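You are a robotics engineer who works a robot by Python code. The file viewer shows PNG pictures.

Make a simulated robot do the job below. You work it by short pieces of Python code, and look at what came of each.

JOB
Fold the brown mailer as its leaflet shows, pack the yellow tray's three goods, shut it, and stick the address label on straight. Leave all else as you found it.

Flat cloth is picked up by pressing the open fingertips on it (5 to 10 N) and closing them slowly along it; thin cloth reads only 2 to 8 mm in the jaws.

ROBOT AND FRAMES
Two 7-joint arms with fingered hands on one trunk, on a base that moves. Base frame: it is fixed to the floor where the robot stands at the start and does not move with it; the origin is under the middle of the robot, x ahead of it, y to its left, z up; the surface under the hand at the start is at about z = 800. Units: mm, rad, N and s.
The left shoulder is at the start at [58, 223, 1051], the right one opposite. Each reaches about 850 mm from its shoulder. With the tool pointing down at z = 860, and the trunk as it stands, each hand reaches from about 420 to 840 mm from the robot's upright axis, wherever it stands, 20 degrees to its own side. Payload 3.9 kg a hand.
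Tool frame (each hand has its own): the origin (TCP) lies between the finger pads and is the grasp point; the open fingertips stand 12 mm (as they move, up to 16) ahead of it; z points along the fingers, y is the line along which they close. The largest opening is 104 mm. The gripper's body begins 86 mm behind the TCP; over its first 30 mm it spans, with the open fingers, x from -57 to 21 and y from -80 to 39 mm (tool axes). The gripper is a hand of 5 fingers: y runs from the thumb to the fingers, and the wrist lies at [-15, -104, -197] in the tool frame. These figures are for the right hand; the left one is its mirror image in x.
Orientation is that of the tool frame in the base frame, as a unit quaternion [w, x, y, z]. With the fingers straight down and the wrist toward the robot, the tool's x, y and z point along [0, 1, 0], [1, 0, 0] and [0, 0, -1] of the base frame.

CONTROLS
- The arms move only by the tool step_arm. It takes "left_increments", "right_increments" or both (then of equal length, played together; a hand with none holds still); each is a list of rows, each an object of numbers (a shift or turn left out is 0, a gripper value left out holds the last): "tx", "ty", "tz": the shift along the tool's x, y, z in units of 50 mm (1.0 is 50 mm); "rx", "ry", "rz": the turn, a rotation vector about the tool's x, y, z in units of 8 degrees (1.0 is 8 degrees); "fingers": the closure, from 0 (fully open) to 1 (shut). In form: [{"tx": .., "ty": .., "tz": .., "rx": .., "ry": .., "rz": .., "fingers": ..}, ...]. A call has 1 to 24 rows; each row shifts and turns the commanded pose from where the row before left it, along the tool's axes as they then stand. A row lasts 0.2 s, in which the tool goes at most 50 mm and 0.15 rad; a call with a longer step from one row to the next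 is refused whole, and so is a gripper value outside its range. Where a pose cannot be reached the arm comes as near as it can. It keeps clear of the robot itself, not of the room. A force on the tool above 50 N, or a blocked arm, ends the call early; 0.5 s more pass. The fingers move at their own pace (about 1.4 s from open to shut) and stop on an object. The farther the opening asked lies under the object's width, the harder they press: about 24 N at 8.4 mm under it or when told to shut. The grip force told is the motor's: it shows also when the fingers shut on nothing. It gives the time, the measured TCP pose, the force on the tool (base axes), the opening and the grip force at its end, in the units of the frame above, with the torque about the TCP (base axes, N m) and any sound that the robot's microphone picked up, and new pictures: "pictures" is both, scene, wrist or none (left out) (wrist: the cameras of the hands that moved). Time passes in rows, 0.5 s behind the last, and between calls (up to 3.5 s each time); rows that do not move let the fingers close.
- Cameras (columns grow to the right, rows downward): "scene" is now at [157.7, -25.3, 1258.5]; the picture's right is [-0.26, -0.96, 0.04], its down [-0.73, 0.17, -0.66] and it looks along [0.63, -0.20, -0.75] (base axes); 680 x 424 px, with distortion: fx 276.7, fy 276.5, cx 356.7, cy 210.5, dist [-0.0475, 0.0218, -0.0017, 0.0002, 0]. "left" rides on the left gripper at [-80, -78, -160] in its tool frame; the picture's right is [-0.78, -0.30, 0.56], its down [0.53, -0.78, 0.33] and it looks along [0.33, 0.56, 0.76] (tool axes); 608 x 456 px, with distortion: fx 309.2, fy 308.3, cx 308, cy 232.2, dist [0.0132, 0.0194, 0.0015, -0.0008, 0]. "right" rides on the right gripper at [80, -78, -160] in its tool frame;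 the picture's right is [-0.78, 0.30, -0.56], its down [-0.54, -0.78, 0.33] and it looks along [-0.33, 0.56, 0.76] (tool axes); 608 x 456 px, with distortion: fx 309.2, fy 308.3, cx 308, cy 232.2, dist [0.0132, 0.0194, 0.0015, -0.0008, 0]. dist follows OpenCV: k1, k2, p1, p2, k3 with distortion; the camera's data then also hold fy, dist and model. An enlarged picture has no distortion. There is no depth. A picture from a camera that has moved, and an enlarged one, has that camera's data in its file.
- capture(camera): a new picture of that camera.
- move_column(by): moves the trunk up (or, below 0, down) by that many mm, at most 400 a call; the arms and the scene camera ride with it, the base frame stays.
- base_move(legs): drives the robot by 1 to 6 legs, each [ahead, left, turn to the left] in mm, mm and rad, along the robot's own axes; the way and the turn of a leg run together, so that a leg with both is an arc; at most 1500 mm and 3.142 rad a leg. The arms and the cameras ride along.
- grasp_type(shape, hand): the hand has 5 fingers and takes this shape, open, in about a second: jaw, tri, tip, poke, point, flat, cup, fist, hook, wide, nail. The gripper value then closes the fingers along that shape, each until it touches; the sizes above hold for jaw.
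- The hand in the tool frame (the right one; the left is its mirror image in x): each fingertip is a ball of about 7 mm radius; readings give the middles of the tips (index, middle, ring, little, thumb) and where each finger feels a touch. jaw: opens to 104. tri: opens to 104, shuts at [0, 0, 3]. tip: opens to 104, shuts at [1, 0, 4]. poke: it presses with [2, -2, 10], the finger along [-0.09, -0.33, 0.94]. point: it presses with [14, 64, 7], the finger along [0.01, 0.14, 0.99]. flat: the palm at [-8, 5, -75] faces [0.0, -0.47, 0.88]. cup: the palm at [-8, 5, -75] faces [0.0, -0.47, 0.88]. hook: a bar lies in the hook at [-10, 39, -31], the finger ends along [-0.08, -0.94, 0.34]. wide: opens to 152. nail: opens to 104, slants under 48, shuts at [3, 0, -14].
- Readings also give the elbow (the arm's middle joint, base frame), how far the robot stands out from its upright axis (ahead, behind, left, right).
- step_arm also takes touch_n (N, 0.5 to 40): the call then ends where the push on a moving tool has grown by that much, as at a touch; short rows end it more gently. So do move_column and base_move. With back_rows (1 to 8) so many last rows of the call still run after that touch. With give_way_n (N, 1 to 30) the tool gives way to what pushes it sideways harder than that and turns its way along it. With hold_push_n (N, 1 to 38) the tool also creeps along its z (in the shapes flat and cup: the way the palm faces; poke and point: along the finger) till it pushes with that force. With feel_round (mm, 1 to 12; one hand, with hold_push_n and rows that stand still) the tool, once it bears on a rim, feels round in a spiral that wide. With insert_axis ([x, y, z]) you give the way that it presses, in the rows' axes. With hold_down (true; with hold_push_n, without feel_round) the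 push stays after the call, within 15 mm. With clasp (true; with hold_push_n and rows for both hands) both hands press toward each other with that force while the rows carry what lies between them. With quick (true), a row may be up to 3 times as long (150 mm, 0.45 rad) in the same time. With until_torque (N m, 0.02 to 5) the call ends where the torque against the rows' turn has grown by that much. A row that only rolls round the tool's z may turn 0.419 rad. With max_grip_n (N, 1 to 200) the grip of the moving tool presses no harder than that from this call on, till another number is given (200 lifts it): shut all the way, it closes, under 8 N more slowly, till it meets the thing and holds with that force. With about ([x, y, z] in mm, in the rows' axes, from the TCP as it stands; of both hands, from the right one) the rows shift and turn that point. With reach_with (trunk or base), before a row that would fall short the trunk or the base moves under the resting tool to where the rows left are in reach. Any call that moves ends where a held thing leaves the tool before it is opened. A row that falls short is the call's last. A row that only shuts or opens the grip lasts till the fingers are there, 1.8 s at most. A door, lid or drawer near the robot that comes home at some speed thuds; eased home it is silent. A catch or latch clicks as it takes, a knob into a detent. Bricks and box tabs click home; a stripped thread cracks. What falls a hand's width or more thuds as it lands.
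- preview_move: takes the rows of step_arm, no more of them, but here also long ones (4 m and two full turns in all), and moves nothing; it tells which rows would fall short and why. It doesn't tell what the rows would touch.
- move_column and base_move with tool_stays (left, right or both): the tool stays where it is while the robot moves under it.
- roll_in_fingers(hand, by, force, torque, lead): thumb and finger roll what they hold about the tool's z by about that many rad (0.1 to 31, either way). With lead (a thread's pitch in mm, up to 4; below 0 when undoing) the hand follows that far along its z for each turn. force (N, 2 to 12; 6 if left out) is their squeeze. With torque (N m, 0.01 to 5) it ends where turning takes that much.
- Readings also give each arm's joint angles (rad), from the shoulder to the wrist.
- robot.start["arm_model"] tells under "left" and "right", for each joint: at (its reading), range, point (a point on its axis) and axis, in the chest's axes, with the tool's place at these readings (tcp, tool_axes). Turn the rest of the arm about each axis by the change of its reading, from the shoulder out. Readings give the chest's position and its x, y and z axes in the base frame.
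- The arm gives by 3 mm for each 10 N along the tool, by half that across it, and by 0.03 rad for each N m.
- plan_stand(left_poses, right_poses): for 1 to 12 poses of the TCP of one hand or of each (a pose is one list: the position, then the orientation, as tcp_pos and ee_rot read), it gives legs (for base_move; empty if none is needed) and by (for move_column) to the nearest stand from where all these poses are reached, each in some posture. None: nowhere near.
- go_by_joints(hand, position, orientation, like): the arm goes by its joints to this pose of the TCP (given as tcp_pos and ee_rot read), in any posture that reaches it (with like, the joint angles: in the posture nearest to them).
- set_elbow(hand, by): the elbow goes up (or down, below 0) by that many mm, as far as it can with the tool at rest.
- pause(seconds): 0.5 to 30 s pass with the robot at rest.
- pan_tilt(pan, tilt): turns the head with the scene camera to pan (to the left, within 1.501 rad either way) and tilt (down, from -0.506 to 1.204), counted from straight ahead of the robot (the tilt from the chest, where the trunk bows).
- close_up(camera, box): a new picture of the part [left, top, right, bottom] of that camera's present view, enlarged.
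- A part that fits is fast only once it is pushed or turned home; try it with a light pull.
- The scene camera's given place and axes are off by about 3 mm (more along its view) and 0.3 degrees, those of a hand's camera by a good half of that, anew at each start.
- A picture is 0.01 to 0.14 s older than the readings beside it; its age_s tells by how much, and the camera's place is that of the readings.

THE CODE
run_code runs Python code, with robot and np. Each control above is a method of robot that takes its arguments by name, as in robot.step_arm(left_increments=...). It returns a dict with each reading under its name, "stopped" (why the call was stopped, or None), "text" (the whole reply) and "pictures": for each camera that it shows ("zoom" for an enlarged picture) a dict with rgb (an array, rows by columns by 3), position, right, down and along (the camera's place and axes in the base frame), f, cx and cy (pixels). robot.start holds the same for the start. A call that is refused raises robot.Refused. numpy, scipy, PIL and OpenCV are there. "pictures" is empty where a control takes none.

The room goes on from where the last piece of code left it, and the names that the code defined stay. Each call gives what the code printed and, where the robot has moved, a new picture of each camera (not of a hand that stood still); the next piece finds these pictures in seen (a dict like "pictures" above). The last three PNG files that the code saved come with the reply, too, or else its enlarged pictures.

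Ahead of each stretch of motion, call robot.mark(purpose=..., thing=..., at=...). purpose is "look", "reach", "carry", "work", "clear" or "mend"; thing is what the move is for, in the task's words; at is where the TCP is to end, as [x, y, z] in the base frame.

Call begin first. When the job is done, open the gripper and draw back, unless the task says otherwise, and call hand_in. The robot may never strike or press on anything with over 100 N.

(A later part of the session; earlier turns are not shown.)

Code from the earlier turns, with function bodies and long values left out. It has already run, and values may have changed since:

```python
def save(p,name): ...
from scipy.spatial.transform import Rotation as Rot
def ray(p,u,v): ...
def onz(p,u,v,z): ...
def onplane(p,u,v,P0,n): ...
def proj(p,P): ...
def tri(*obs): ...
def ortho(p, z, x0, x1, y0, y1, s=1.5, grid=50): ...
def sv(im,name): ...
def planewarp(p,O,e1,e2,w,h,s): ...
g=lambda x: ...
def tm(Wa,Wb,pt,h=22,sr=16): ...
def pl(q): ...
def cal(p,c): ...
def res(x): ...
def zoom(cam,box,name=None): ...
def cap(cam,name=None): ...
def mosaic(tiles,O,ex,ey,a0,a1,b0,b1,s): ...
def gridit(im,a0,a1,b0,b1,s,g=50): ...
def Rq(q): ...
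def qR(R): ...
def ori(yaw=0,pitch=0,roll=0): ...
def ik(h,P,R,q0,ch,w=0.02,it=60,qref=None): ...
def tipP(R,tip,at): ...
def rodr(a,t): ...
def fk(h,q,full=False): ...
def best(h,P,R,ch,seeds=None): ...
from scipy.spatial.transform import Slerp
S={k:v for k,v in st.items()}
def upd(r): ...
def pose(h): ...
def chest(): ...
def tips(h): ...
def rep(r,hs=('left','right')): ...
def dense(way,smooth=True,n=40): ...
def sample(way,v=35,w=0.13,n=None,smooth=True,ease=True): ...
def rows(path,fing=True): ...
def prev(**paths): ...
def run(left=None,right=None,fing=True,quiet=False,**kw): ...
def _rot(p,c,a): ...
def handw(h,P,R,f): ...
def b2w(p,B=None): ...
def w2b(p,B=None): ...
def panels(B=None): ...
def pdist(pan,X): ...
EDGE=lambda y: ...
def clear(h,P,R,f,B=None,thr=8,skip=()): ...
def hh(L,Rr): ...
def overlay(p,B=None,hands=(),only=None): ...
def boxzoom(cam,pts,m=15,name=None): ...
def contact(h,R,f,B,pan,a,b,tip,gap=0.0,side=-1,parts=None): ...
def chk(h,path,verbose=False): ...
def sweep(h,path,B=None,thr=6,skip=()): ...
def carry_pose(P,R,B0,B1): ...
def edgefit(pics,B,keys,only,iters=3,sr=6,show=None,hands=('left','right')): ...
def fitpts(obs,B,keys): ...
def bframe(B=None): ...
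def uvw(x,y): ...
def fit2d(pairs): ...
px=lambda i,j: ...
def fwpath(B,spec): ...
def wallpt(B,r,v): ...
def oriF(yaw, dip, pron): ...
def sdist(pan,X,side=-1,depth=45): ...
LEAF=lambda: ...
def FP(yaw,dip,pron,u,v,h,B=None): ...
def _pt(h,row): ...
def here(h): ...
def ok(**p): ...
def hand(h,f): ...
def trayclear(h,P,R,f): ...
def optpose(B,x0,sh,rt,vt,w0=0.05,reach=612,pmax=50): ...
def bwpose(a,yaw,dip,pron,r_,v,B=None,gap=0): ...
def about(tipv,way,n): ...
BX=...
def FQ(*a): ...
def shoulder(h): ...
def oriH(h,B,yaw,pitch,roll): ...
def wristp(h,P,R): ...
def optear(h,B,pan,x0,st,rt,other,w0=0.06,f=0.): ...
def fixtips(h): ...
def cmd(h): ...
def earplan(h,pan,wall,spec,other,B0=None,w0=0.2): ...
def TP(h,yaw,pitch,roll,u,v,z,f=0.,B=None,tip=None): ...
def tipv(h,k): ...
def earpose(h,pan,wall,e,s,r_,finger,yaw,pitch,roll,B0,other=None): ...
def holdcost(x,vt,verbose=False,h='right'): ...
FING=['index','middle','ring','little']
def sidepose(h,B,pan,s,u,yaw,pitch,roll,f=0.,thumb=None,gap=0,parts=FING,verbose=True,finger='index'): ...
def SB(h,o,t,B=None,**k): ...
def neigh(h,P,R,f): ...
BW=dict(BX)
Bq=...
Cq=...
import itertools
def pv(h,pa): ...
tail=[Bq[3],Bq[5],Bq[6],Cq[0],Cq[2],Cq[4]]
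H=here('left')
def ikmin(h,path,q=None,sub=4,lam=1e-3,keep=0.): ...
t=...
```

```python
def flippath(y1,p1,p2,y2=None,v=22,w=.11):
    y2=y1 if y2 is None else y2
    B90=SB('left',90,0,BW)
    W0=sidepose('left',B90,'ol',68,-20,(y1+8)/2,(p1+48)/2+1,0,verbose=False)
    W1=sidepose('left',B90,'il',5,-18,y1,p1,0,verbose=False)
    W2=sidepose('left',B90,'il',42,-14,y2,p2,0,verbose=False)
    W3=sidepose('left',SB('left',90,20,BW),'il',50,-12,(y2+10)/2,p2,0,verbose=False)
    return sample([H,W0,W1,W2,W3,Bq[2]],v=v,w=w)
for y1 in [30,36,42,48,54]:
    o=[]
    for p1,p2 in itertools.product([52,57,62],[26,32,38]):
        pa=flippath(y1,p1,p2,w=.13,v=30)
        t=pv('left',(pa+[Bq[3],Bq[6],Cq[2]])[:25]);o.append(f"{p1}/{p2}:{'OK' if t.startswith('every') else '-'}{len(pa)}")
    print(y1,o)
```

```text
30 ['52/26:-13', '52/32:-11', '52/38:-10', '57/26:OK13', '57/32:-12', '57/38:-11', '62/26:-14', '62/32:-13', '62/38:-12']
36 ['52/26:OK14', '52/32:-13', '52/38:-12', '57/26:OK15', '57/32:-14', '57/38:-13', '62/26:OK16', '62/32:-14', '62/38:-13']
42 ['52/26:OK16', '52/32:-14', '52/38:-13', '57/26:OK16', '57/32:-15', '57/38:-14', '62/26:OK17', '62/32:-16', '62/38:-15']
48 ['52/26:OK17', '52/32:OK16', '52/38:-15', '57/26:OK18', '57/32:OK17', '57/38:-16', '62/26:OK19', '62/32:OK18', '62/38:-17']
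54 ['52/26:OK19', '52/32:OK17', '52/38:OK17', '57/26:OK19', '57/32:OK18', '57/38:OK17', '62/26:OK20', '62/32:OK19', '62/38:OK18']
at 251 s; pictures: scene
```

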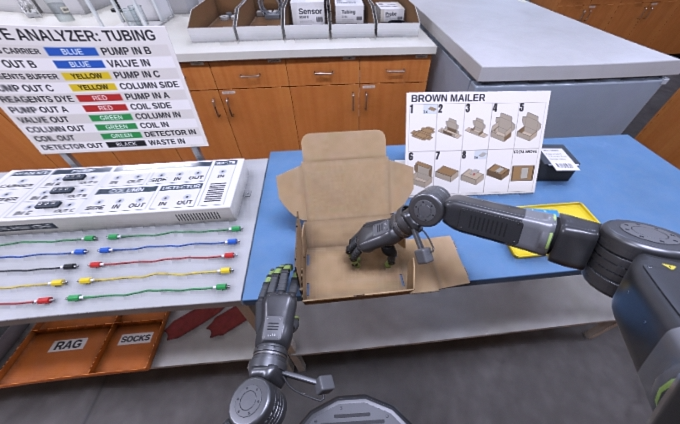

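```python
B90=SB('left',90,0,BW)
spec=[('ol',0,66,-20,18,50),('ol',0,70,-20,32,52),('il',0,10,-20,44,51),('il',0,28,-20,48,42),('il',0,42,-20,46,31),('il',8,48,-22,38,27),('il',18,50,-24,25,28),('il',30,51,-20,14,31)]
Wf=[sidepose('left',SB('left',90,t,BW),pan,s,u,y,p,0) for pan,t,s,u,y,p in spec]
Wg=[sidepose('left',SB('left',90,t,BW,front=fr),'il',s,u,y,p,0,thumb=0) for t,s,u,y,p,fr in [(42,52,0,11,33,82),(60,53,10,12,30,89)]]
pa=sample([H]+Wf+Wg,v=25,w=.11);print(len(pa))
print(pv('left',(pa+[Bq[6],Cq[2],Cq[4]])[:25]).split('\n')[0])
for p in pa:
    X,r,nm=handw('left',*p);m=np.isin(nm,FING);b=w2b(X[m][0]) 
    Xb=np.array([w2b(x) for x in X[m]]);i=(Xb[:,1]-r[m]).argmin()
    print(w2b(p[0]+p[1]@tipv('left','index')).round(),(Xb[i,1]-r[m][i]).round(1),nm[m][i],{k:v for k,v in clear('left',*p,B90,thr=8).items() if k not in('ol','sl','il')},neigh('left',*p))
```

```text
[90, 0, 0] index idx [-20.  126.3  67. ] thumb [-91.6 155.9 -23.5] {'efl': (3.1, 'index'), 'ol': (0.0, 'index'), 'sl': (1.6, 'index'), 'il': (3.3, 'index')}
[90, 0, 0] index idx [-20.  127.3  71. ] thumb [-79.6 171.7 -22.2] {'ol': (0.0, 'index'), 'sl': (0.5, 'index')}
[90, 0, 0] index idx [-20.  127.9  91. ] thumb [-70.3 184.8  -0.9] {'il': (0.0, 'index')}
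[90, 0, 0] index idx [-20.  128.2 109. ] thumb [-75.2 198.4  30.1] {'il': (0.0, 'index')}
[90, 0, 0] index idx [-20.  128.1 123. ] thumb [-86.9 206.   62.6] {'il': (0.0, 'index')}
[90, 5, 3] index idx [-22.  120.5 129.9] thumb [-102.2  190.8   76.7] {'il': (0.0, 'index')}
[90, 11, 7] index idx [-24.  109.8 131.2] thumb [-117.1  159.9   76.2] {'il': (0.0, 'index')}
[90, 18, 12] index idx [-20.   97.4 128.9] thumb [-118.   128.1   68.4] {'il': (0.0, 'index')}
[90, 25, 17] index idx [  2.7  86.4 124.4] thumb [-94.7 111.4  60.4] {'front': (0.1, 'thumb'), 'efl': (1.3, 'thumb'), 'il': (0.0, 'index')}
[90, 36, 24] index idx [ 13.2  72.3 113.2] thumb [-86.8  99.7  54.6] {'front': (0.1, 'thumb'), 'il': (0.0, 'index')}
19
every row is in reach
[-21. 125.  65.] 118.0 index {'efl': (1.5, 'index')} (126, 'little')
[-21. 125.  66.] 118.4 index {'efl': (2.1, 'index')} (124, 'little')
[-20. 126.  67.] 119.0 index {'efl': (2.9, 'index')} (120, 'little')
[-20. 127.  68.] 119.0 index {'efl': (3.5, 'index')} (114, 'little')
[-20. 127.  70.] 118.9 index {'efl': (4.0, 'index')} (108, 'little')
[-20. 127.  73.] 118.9 index {'efl': (4.7, 'index')} (99, 'palm')
[-19. 128.  83.] 118.8 index {'efl': (7.7, 'index')} (93, 'palm')
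[-20. 128.  95.] 119.0 index {} (96, 'palm')
[-20. 128. 107.] 119.2 index {} (98, 'thumb')
[-19. 128. 116.] 119.3 index {} (99, 'thumb')
[-20. 128. 123.] 119.1 index {} (105, 'thumb')
[-21. 124. 129.] 115.5 index {} (122, 'thumb')
[-23. 119. 130.] 110.0 index {} (138, 'thumb')
[-24. 114. 131.] 105.5 index {} (153, 'thumb')
[-24. 108. 131.] 100.2 index {} (167, 'thumb')
[-22. 101. 130.] 93.3 index {} (180, 'thumb')
[-13.  93. 127.] 85.8 index {'front': (4.6, 'thumb'), 'efl': (5.0, 'thumb')} (188, 'thumb')
[  7.  82. 121.] 74.8 index {'front': (-4.3, 'thumb'), 'efl': (-1.6, 'thumb')} (192, 'thumb')
[ 13.  72. 113.] 65.3 index {'front': (-3.0, 'thumb'), 'efl': (5.9, 'thumb')} (196, 'little')
at 251 s; pictures: scene
```

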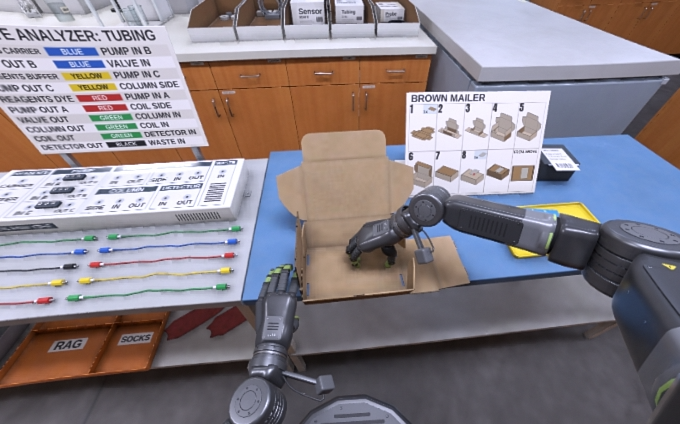

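```python
pa=sample([here('left')]+Wf,v=22,w=.10);print(len(pa))
t=pv('left',(pa+Wg+[Bq[6],Cq[2],Cq[4]])[:25]);print(t.split('\n')[0])
if t.startswith('every'):
    robot.mark(purpose='work',thing='left inner wall of the brown mailer',at=Wf[-1][0].round().tolist())
    r=run(left=pa)
    B1=SB('left',90,30,BW)
    z=zoom('scene',[260,190,400,320],'z0.png');sv(overlay(z,B1),'z0o.png')
```

```text
18
every row is in reach
t 254.8 stopped: None
left [367.4 174.4 903. ] F [-0.7, 1.5, -0.2] M [-0.03, -0.05, 0.03] w 96.0 q [-0.29, 0.1, -0.42, 2.47, -0.3, -0.97, 0.24]
right [452.2  17.8 814.7] F [-2.1, -0.5, 23.2] M [-0.56, 0.2, -0.05] w 57.9 q [1.17, 0.64, -1.52, 1.59, 1.63, -0.82, -0.7]
  | left_touch: [[-10.8, 51.1, 10.4], -, -, -, -]
  | right_still pressing with: 22
  | right_touch: [[10.6, 37.4, 12.2], -, -, -, [4.7, -44.1, 10.8]]
  | left joints allow a turn about the tool's z of: [5.585, -0.175]
at 255 s; pictures: scene, left, z0.png, z0o.png
```

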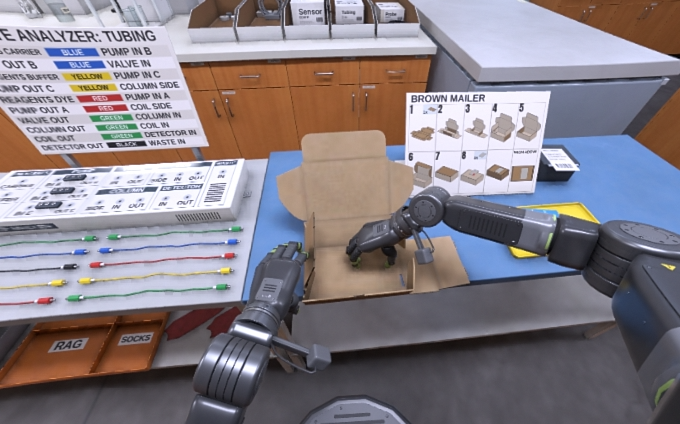

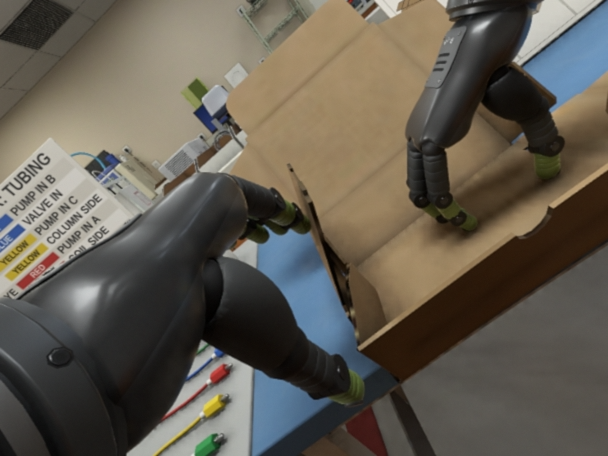

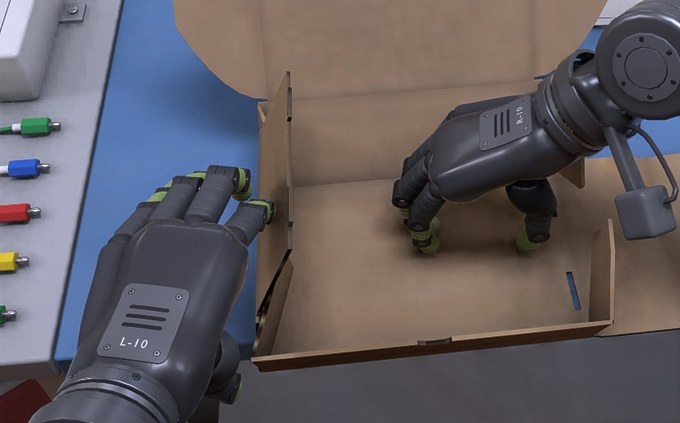

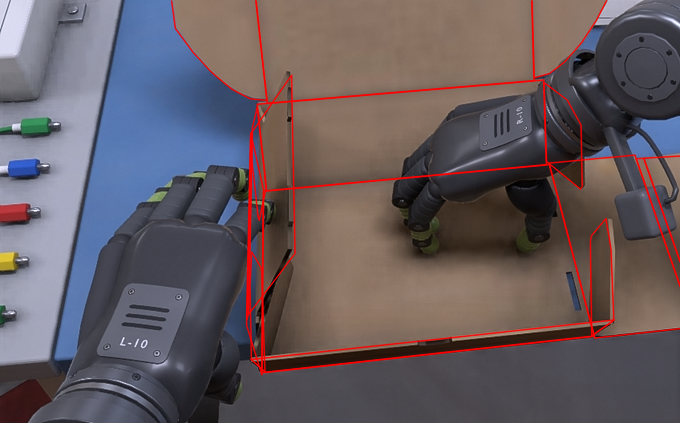

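```python
z1=zoom('scene',[290,205,350,310],'z1.png')
z2=zoom('left',[260,150,440,390],'z2.png')
sv(np.concatenate([overlay(z2,B1,only=['ol','sl','il','efl','front','ebl'])],1),'z2o.png')
```

```text
at 257 s; pictures: z1.png, z2.png, z2o.png
```

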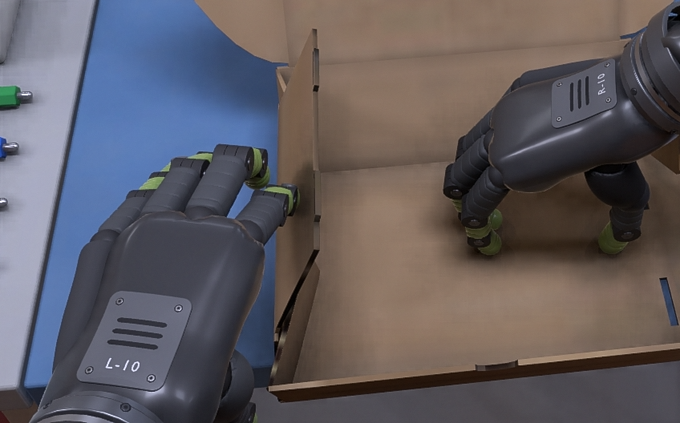

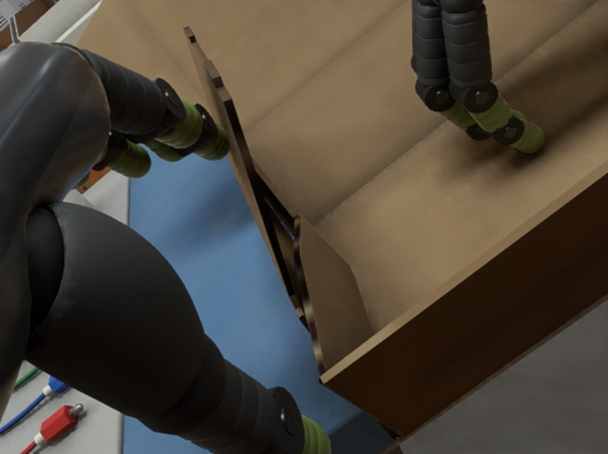

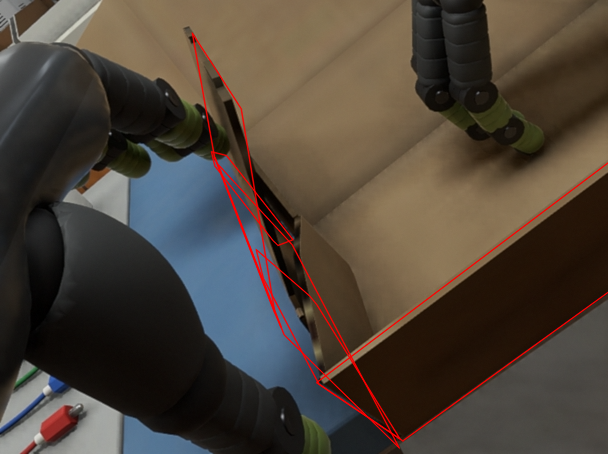

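```python
Wg=[sidepose('left',SB('left',90,t,BW,front=fr),'il',s,u,y,p,0,thumb=0) for t,s,u,y,p,fr in [(45,53,0,12,32,77),(55,54,5,12,31,83),(64,55,10,12,30,88)]]
pa=sample([here('left')]+Wg,v=8,w=.06);print(len(pa));chk('left',pa)
if ok(left=pa):
    robot.mark(purpose='work',thing='left inner wall of the brown mailer',at=Wg[-1][0].round().tolist())
    r=run(left=pa,touch_n=12)
    B1=SB('left',90,64,BW,front=88)
    z=zoom('scene',[280,200,400,315],'z0.png');sv(overlay(z,B1),'z0o.png')
```

```text
[90, 27, 18] index idx [ -2.8  83.2 123.4] thumb [-100.7  110.2   61.2] {'front': (-0.1, 'thumb'), 'efl': (1.6, 'thumb'), 'il': (0.0, 'index')}
[90, 33, 22] index idx [  5.1  74.8 117.5] thumb [-94. 102.  57.] {'front': (0.0, 'thumb'), 'il': (0.0, 'index')}
[90, 38, 26] index idx [ 11.8  68.  110.9] thumb [-88.2  95.4  52.3] {'front': (0.1, 'thumb'), 'il': (0.0, 'index')}
8
left margin (np.float64(0.05), 0, [-0.27, 0.12, -0.43, 2.46, -0.31, -0.99, 0.26]) bad [] end [-0.12, 0.12, -0.55, 2.31, -0.44, -1.04, 0.43]
t 262.4 stopped: None
left [398.4 146.2 885.4] F [-6.0, 3.8, 3.8] M [-0.05, -0.06, -0.02] w 99.3 q [-0.11, 0.17, -0.57, 2.32, -0.44, -1.05, 0.48]
right [453.   17.2 813.8] F [1.9, -1.5, 21.3] M [-0.36, 0.09, -0.03] w 58.5 q [1.17, 0.64, -1.52, 1.59, 1.62, -0.82, -0.69]
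  | left_touch: [[-9.4, 48.4, 9.4], -, -, -, [0.1, -48.2, -7.8]]
  | right_still pressing with: 22
  | right_touch: [[8.6, 36.7, 10.9], [-6.9, 33.8, 10.9], -, -, [3.0, -44.2, 11.3]]
  | left joints allow a turn about the tool's z of: [5.585, -0.175]
at 263 s; pictures: scene, left, z0.png, z0o.png
```

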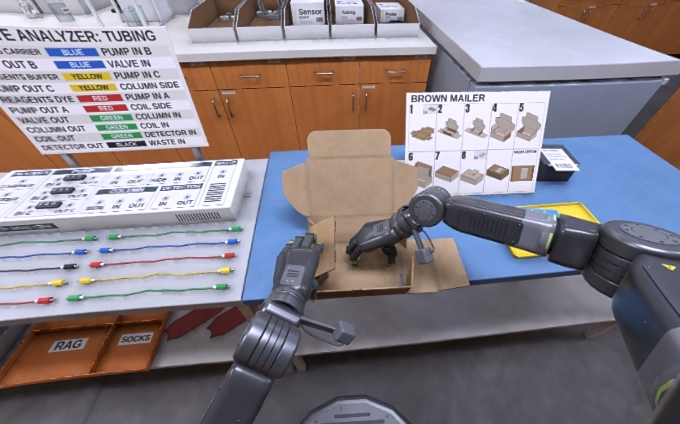

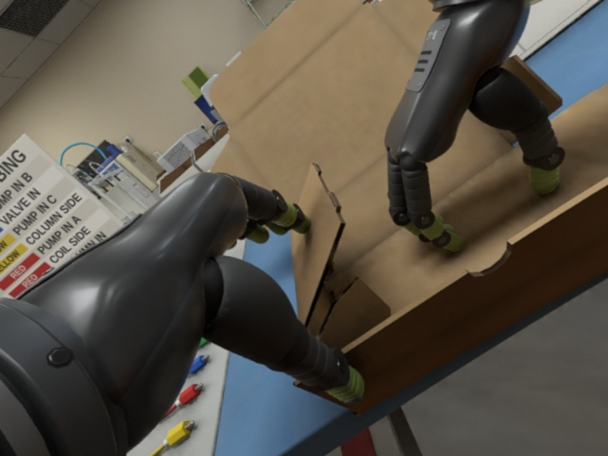

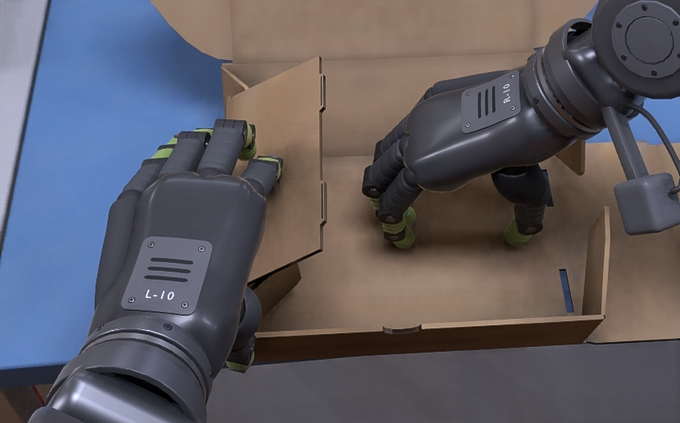

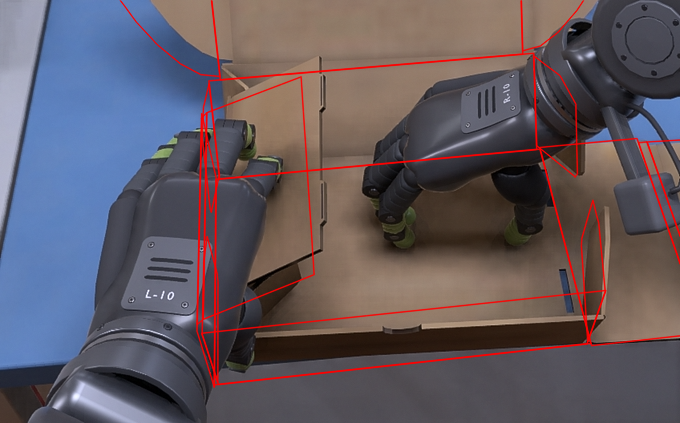

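```python
z1=zoom('scene',[290,205,370,305],'z1.png')
z2=zoom('left',[270,150,450,425],'z2.png')
z3=zoom('scene',[370,225,480,305],'z3.png')
r=robot.pause(seconds=0.6);upd(r);print(S['left_mean force'],S['right_mean force'],tips('left'))
```

```text
[-4.95, 3.35, 2.83] [0.57, -0.16, 21.74] [[441.6 133.7 905.9]
 [451.9 148.4 911.8]
 [453.5 166.5 915.5]
 [443.5 182.2 930.6]
 [350.1 151.6 855.7]]
at 263 s; pictures: scene, left, z1.png, z2.png, z3.png
```

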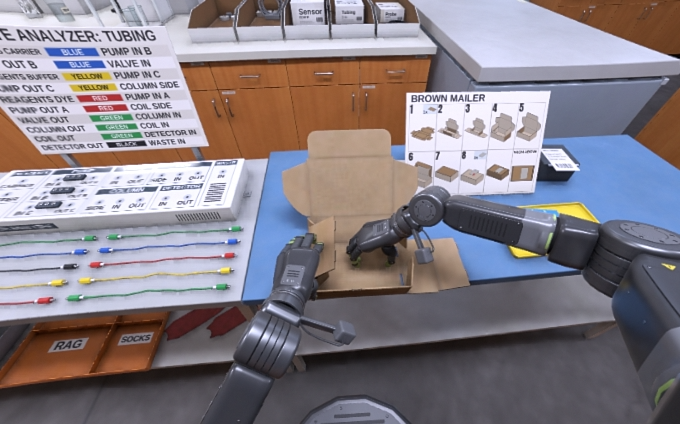

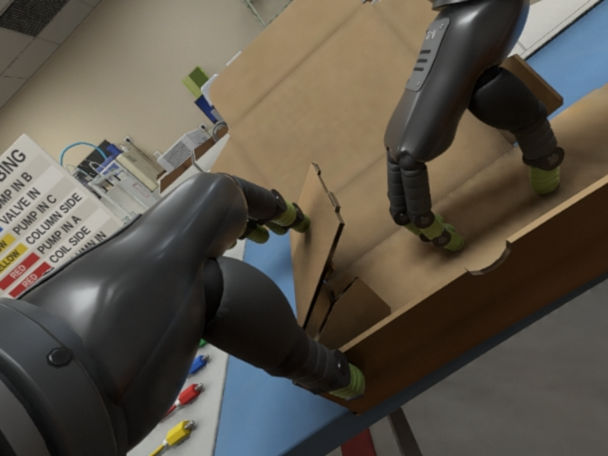

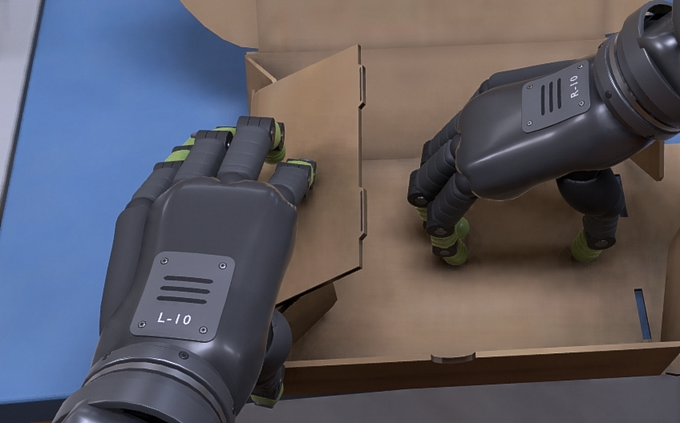

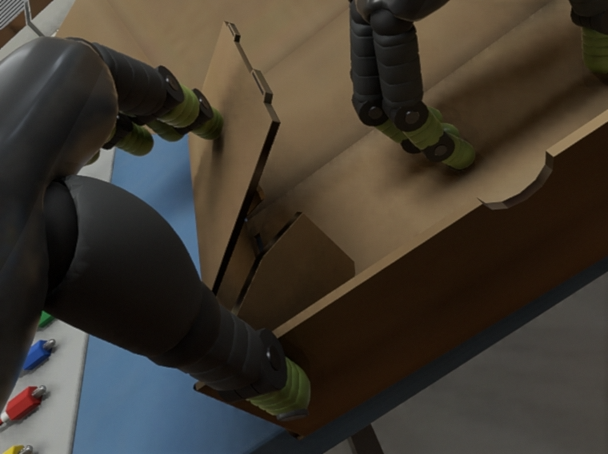

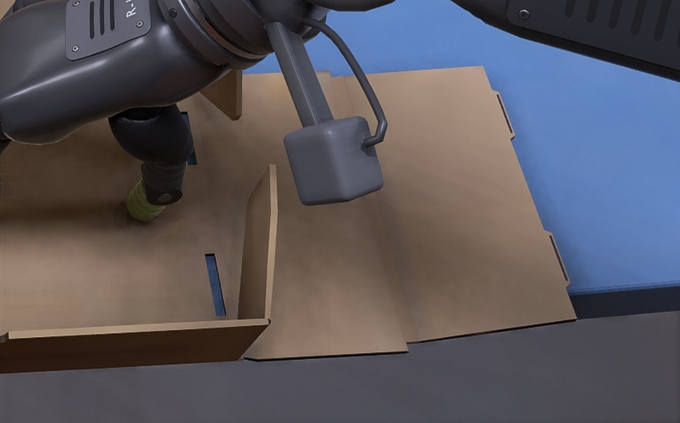

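```python
obs=[(z3,'floor',-24,-111.7,1.5,210,254),(z3,'floor',-56,-111.7,1.5,221,316),(z3,'orr',73.5,-78,1.5,408,351),(z3,'ir',71,-71,1.5,575,319),(z3,'ir',71,71,1.5,483,66),
(z1,'il',71,-71,0,358,45),(z1,'il',71,71,0,361,268),(z2,'il',71,-71,0,227,22),(z2,'il',71,71,0,277,122),(z2,'front',72.5,-115.5,0,195,386),(z3,'front',72.5,115.5,0,267,321),(z1,'back',73,115.5,0,247,53),(z2,'front',0,-115.5,-1.3,300,436),
(z2,'efl',71.5,55,0,300,213),(z2,'efl',71.5,6.5,0,352,263),(z1,'ol',73.5,-78,0,250,93)]
B1=SB('left',100,50,BW,front=80,efl=130,ebl=130)
B2=fitpts(obs,B1,['x','y','th','ol','sl','il','front','efl'])
sv(overlay(z1,B2),'z1o.png');sv(overlay(z2,B2,only=['ol','sl','il','efl','front','ebl']),'z2o.png')
print([w2b(t,B2).round(1) for t in tips('left')])
```

```text
{'x': np.float64(453.0), 'y': np.float64(61.8), 'th': np.float64(0.6), 'ol': np.float64(97.9), 'sl': np.float64(48.8), 'il': np.float64(0.0), 'front': np.float64(75.3), 'efl': np.float64(138.3)} res mm [ 0.4 -2.   0.9 -1.6  0.6 -1.4 -0.2  2.2 -1.3  2.7  0.6 -0.5  0.2 -0.4 -0.7  1.2 -0.1  1.2 -0.2  0.8  1.9 -1.1 -0.9 -0.3  1.7  1.  -0.3  1.2 -0.2  1.3  1.2
 -2.7]
[array([-10.7,  72. , 105.4]), array([ -0.2,  86.6, 111.3]), array([  1.5, 104.6, 115. ]), array([ -8.4, 120.4, 130.1]), array([-102. ,   90.8,   55.2])]
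at 263 s; pictures: z1o.png, z2o.png
```

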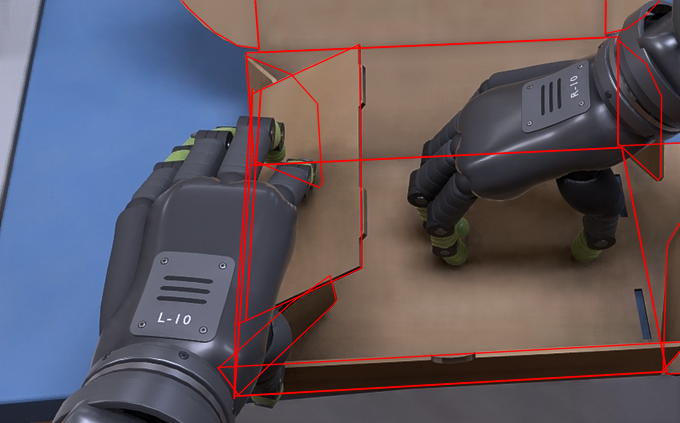

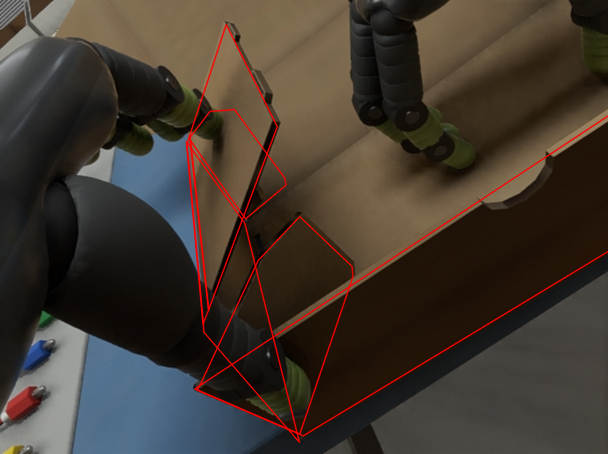

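```python
BX.update(c=B2['c'],th=B2['th'],front=76);BW=dict(BX)
O,M=bframe(BX);U,V=M[:,0],M[:,1]
H=here('left');E=(H[0]+V*13+[0,0,-6],H[1],0)
pa=sample([H,E],n=4,ease=False)
robot.mark(purpose='work',thing='left inner wall of the brown mailer',at=E[0].round().tolist())
r=run(left=pa+[pa[-1]]*2,touch_n=12)
z1=zoom('scene',[290,205,370,305],'z1.png')
z2=zoom('left',[270,150,450,425],'z2.png')
```

```text
t 265.7 stopped: None
left [399.9 159.6 879.6] F [0.0, 0.8, 2.6] M [-0.07, -0.13, 0.03] w 96.6 q [-0.11, 0.22, -0.56, 2.32, -0.42, -1.03, 0.52]
right [453.   17.  813.8] F [-0.2, -1.8, 22.7] M [-0.5, 0.14, -0.01] w 58.0 q [1.17, 0.64, -1.52, 1.59, 1.62, -0.82, -0.69]
  | left_mean force: [-1.27, 0.36, 2.43]
  | left_touch: [[-8.5, 61.2, 4.8], -, -, -, -]
  | right_mean force: [0.33, -0.67, 22.26]
  | right_still pressing with: 22
  | right_touch: [[9.5, 37.1, 11.2], [-6.4, 33.9, 12.3], -, -, [2.1, -43.7, 11.3]]
  | left joints allow a turn about the tool's z of: [5.585, -0.349]
at 266 s; pictures: scene, left, z1.png, z2.png
```

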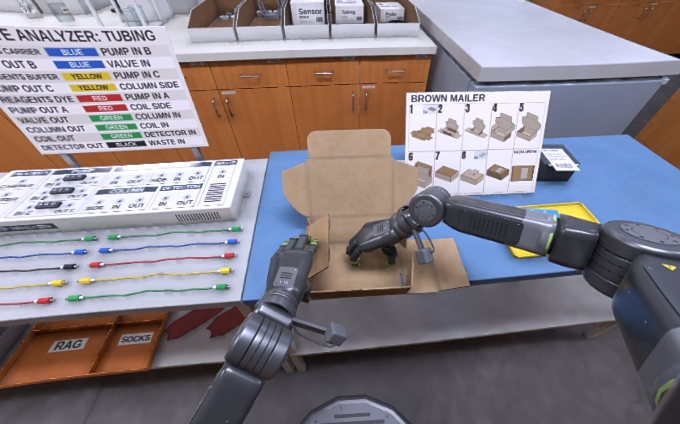

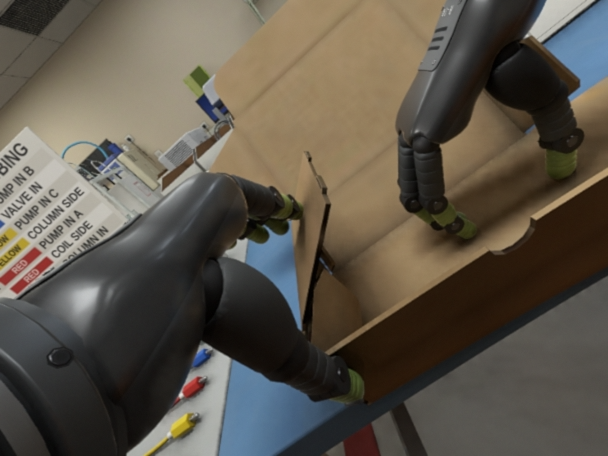

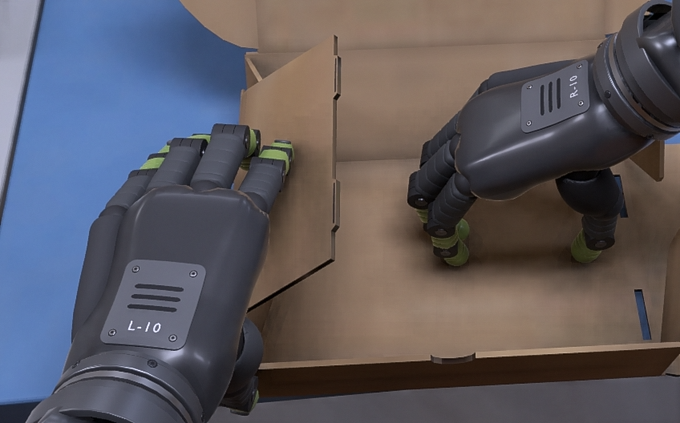

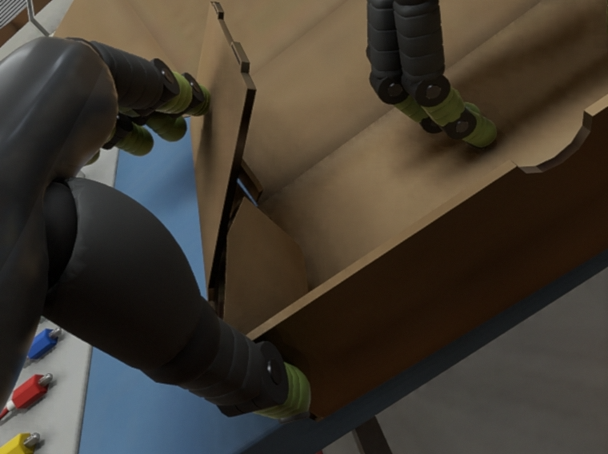

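```python
obs=[(z1,'il',71,-71,0,334,35),(z1,'il',71,71,0,333,260),(z2,'il',71,-71,0,213,1),(z2,'il',71,71,0,252,89),(z1,'ol',73.5,-78,0,242,90),
(z2,'efl',71.5,55,0,246,197),(z2,'efl',71.5,6.5,0,300,250),(z2,'front',72.5,0,0,552,139),(z2,'front',0,-115.5,-1.3,316,418)]
B1=dict(B2,efl=110,ebl=110,ol=94)
B3=fitpts(obs,B1,['ol','sl','il','front','efl'])
sv(overlay(z1,B3),'z1o.png');sv(overlay(z2,B3,only=['ol','sl','il','efl','front','ebl']),'z2o.png')
print([w2b(t,B2).round(1) for t in tips('left')]);print(S['left_fingertips'])
```

```text
{'ol': np.float64(94.1), 'sl': np.float64(44.3), 'il': np.float64(0.0), 'front': np.float64(75.4), 'efl': np.float64(110.6)} res mm [ 1.5 -0.6  0.9 -0.5 -1.2  1.7 -0.5  1.3  0.7 -0.8 -0.1  1.9  0.8  0.2 -0.5  1.1  2.8  2.1]
[array([  0. ,  84.4, 108.9]), array([  1.8, 100.7, 105.6]), array([  3.5, 118.7, 109.4]), array([ -6.4, 134.5, 124.4]), array([-102.2,  106.1,   47. ])]
[[-5.8, 61.4, 1.5], [10.5, 59.1, 3.9], [28.6, 60.1, 0.1], [42.7, 57.2, -19.0], [0.2, -59.9, 2.0]]
at 266 s; pictures: z1o.png, z2o.png
```

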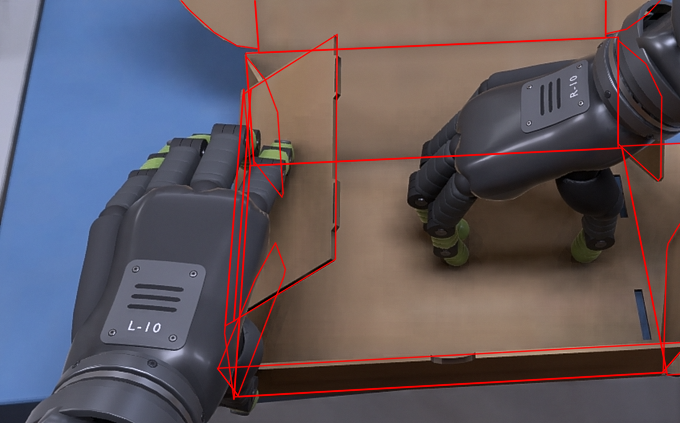

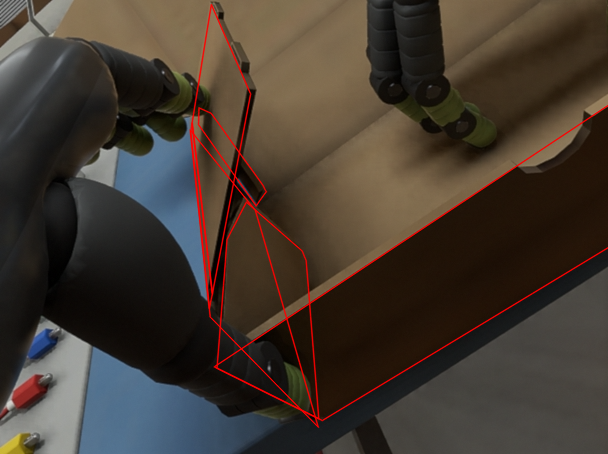

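```python
BX.update(B3);BW=dict(BX)
z1=zoom('scene',[275,120,425,260],'z1.png')
z2=zoom('left',[200,0,480,200],'z2.png')
z3=cap('right','z3.png')
sv(overlay(z1,BX),'z1o.png');sv(overlay(z2,BX),'z2o.png');sv(overlay(z3,BX),'z3o.png')
```

```text
at 269 s; pictures: z1o.png, z2o.png, z3o.png
```

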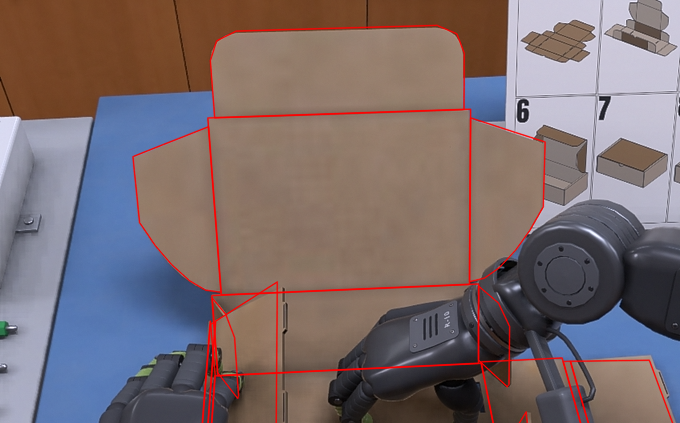

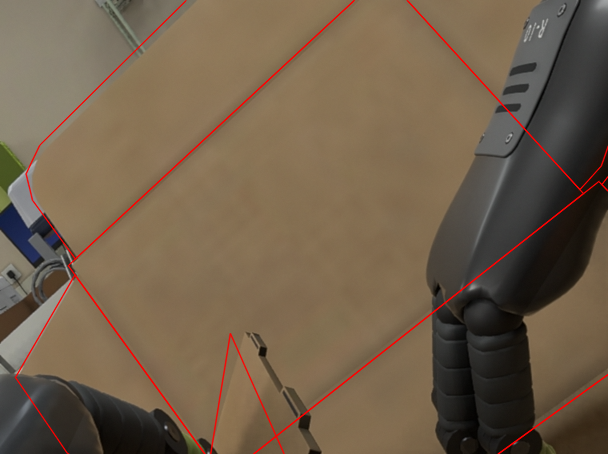

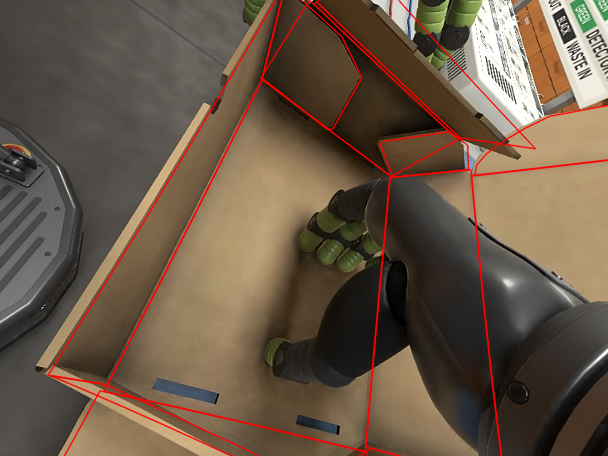

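```python
BX['back']=56.5
O,M=bframe(BX);U,V=M[:,0],M[:,1]
Re=Rot.from_rotvec(V*np.radians(4)).as_matrix()@oriH('right',BX,87,0,0)
HR=here('right');print(w2b(HR[0]),w2b(pose('right')[0]),HR[2])
G0=(b2w([56,-120,66]),Re,.55)
way=[HR,(b2w([3,-48,50]),HR[1],.45),(b2w([18,-72,100]),Slerp([0,1],Rot.from_matrix([HR[1],Re]))(.5).as_matrix(),.5),(b2w([44,-112,104]),Re,.55),(b2w([54,-120,86]),Re,.55),G0]
pr=sample(way,v=28,w=.1);print(len(pr));sweep('right',pr[2:],BX,thr=12);chk('right',pr);print(min(hh(here('left'),p) for p in pr))
def rotback(p,deg,dv=0):
    C=b2w([76.5,0,1]);Rr=Rot.from_rotvec(-V*np.radians(deg)).as_matrix();return (C+Rr@(p[0]-C)+V*dv,Rr@p[1],p[2])
G1=(G0[0],G0[1],1.)
arc=[rotback(G1,d,3.5*min(1,d/20)) for d in np.linspace(0,35,8)]
print([w2b(a[0]).round() for a in arc]);print(clear('right',*arc[-1],dict(BX,back=91.5,ebr=89),thr=15));ok(right=pr+arc[1:]);chk('right',pr+arc)
```

```text
[ -2.9 -45.    0.9] [ -0.5 -44.8  13.3] 0.45
10
right near {'back': (11.2, 'little', 7), 'lid': (11.2, 'little', 7)}
right margin (np.float64(0.78), 7, [1.25, 0.67, -1.28, 1.37, 1.84, -1.22, -0.94]) bad [] end [1.18, 0.63, -1.27, 1.29, 1.82, -1.21, -1.02]
(70, 'index', 'middle')
[array([  56., -120.,   66.]), array([  50., -119.,   64.]), array([  45., -118.,   61.]), array([  40., -117.,   58.]), array([  35., -116.,   55.]), array([  30., -116.,   51.]), array([  26., -117.,   47.]), array([  22., -116.,   42.])]
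{'back': (11.8, 'little'), 'lid': (12.3, 'little'), 'ebr': (-4.2, 'little'), 'efr': (13.5, 'thumb'), 'dr': (12.5, 'little')}
right margin (np.float64(0.62), 17, [0.91, 0.92, -1.25, 1.89, 1.14, -0.63, -0.8]) bad [] end [0.91, 0.92, -1.25, 1.89, 1.14, -0.63, -0.8]
at 276 s; pictures: scene
```

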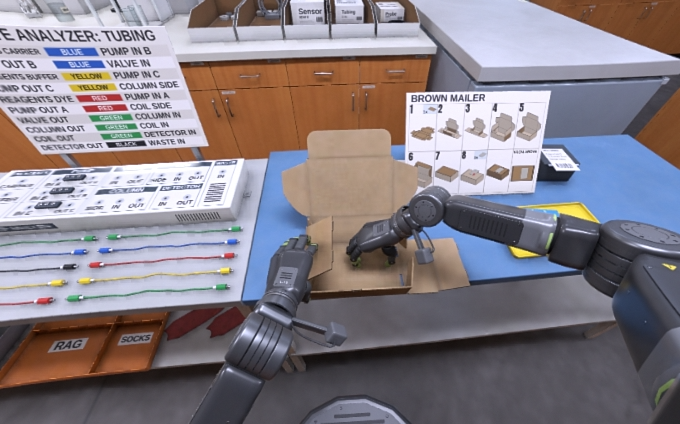

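```python
r=robot.pause(seconds=0.6);upd(r);print(S['left_mean force'],S['left_fingertips'],S.get('left_touch'))
z3=cap('right','z3.png')
F=np.array(S['left_mean force'])
if np.hypot(F[0],F[1])<1.6 and F[2]>1.5:
    robot.mark(purpose='reach',thing='right rear ear of the brown mailer',at=G0[0].round().tolist())
    r=run(right=pr)
    z=zoom('scene',[280,200,440,315],'z0.png');sv(overlay(z,BX),'z0o.png')
```

```text
[0.05, 1.98, 2.15] [[-6.5, 51.7, 3.8], [10.5, 59.1, 3.9], [28.6, 60.1, 0.1], [42.7, 57.2, -19.0], [-0.1, -59.2, 1.0]] [[-9.5, 50.4, 7.7], None, None, None, None]
at 279 s; pictures: scene, z3.png
```

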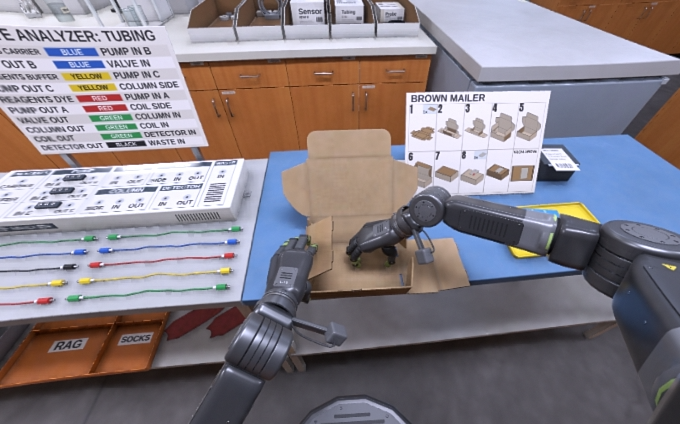

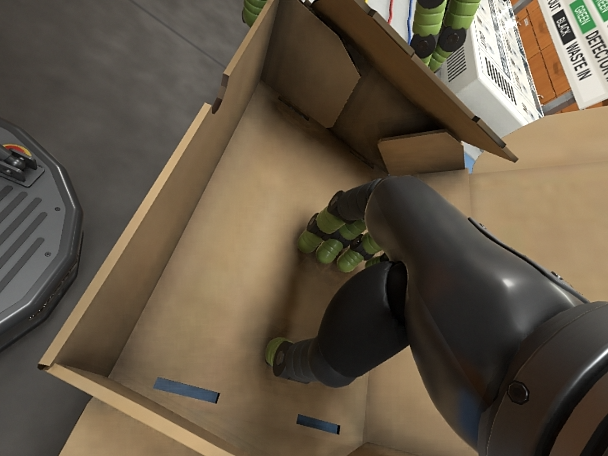

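```python
def TPf(h,yaw,pitch,roll,u,v,z,f,B=None):
    B=B or BX;R=oriH(h,B,yaw,pitch,roll);return (b2w([u,v,z],B)-R@(tipv(h,'index')-[0,52*f,0]),R,f)
H=here('left');print([w2b(t).round(1) for t in tips('left')])
W1=TPf('left',3,30,0,-1,95,110,0.0);W2=TPf('left',0,30,0,0,96,110,0.2)
for W in (H,W1,W2): print(w2b(W[0]+W[1]@[0,-60+52*W[2],2]).round(1),clear('left',*W,SB('left',90,42,BX,front=89,efl=90),thr=3))
pa=sample([H,W1],n=3,ease=False)+sample([W1,W2],n=4,ease=False)[1:];pa+=[pa[-1]]*2
if ok(left=pa):
    robot.mark(purpose='work',thing='front wall and left side wall of the brown mailer',at=W2[0].round().tolist())
    r=run(left=pa,touch_n=8);print(S['left_fingertips'],[w2b(t).round(1) for t in tips('left')])
    z3=cap('right','z3.png');z=zoom('scene',[280,200,440,315],'z0.png')
```

```text
[array([ -6.9,  84.9, 101.7]), array([  2. , 100.8, 105.2]), array([  3.7, 118.8, 109. ]), array([ -6.2, 134.7, 123.9]), array([-102. ,  105.7,   48. ])]
[-102.2  105.4   46.6] {'il': (-8.1, 'index')}
[-104.1  106.4   51.4] {'il': (-3.2, 'index')}
[-85.5 102.   61.8] {'front': (-0.0, 'thumb'), 'il': (-2.5, 'index')}
t 284.6 stopped: stopped in row 9 (left hand): the held thing left the tool; the commanded pose is now the measured one
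left [408.5 162.  888.6] F [1.3, 2.1, 0.2] M [-0.02, -0.05, 0.07] w 80.9 q [-0.01, 0.22, -0.67, 2.3, -0.6, -1.21, 0.7]
right [452.5  17.6 812.9] F [2.1, -1.6, 22.4] M [-0.7, 0.1, -0.01] w 58.5 q [1.17, 0.64, -1.52, 1.59, 1.62, -0.82, -0.69]
  | left_mean force: [-1.71, 2.87, 0.05]
  | left_touch: [[-9.0, 41.7, 8.3], -, -, -, -]
  | right_mean force: [2.53, -2.33, 22.05]
  | right_still pressing with: 22
  | right_touch: [[8.5, 35.7, 11.3], -, -, -, [0.7, -45.3, 11.4]]
  | left joints allow a turn about the tool's z of: [5.585, -0.349]
  | stopped in row 9 (left hand): the held thing left the tool; the commanded pose is now the measured one
[[-5.6, 43.9, 5.1], [11.5, 46.1, 3.8], [27.8, 48.7, 0.1], [42.8, 48.8, -15.8], [-0.4, -35.3, 5.3]] [array([ -3. ,  95.2, 105.8]), array([ -1.8, 112.3, 108. ]), array([ -1.5, 128.6, 112.4]), array([ -9.4, 143.6, 126.1]), array([-71.4, 100. ,  65.7])]
at 285 s; pictures: scene, left, z3.png, z0.png
```

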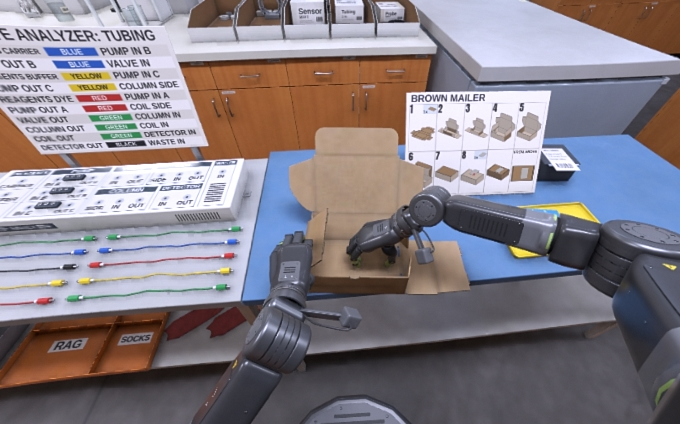

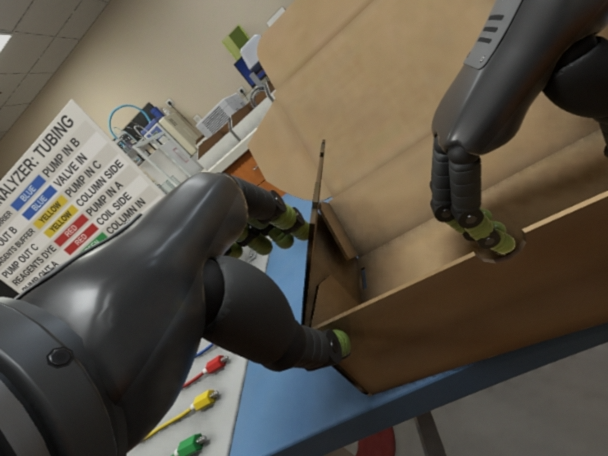

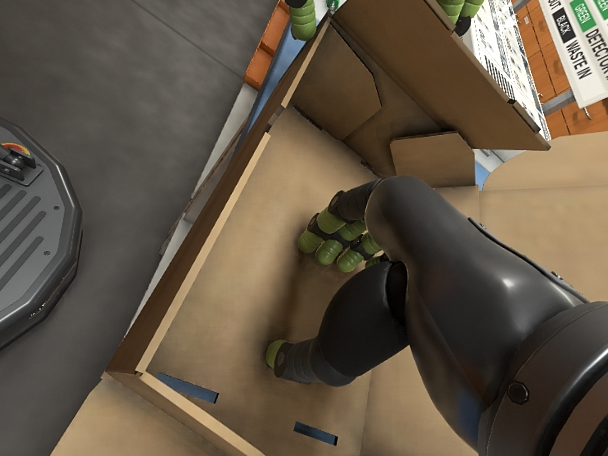

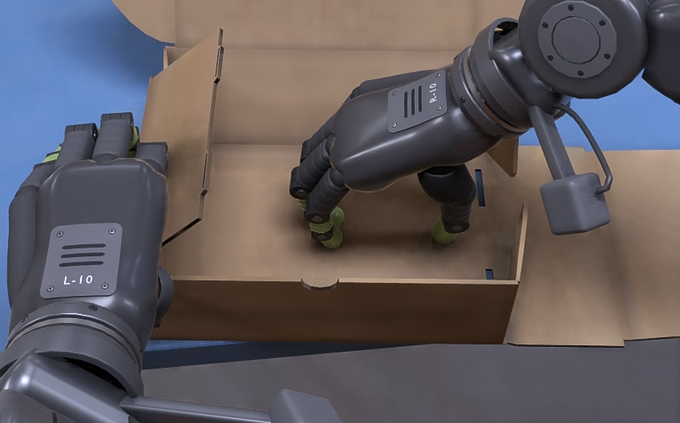

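```python
r=robot.pause(seconds=0.6);upd(r);print(S['left_mean force'],S['left_fingertips'],S.get('left_touch'))
z1=zoom('scene',[290,200,420,305],'z1.png');z2=zoom('left',[280,125,500,410],'z2.png');z3=cap('right','z3.png')
```

```text
[0.31, 1.68, 0.66] [[-6.2, 50.6, 3.8], [11.2, 48.6, 4.6], [27.8, 48.7, 0.1], [42.8, 48.8, -15.8], [-0.1, -49.9, 2.7]] [[-11.0, 48.8, 7.0], None, None, None, None]
at 285 s; pictures: scene, left, z1.png, z2.png, z3.png
```

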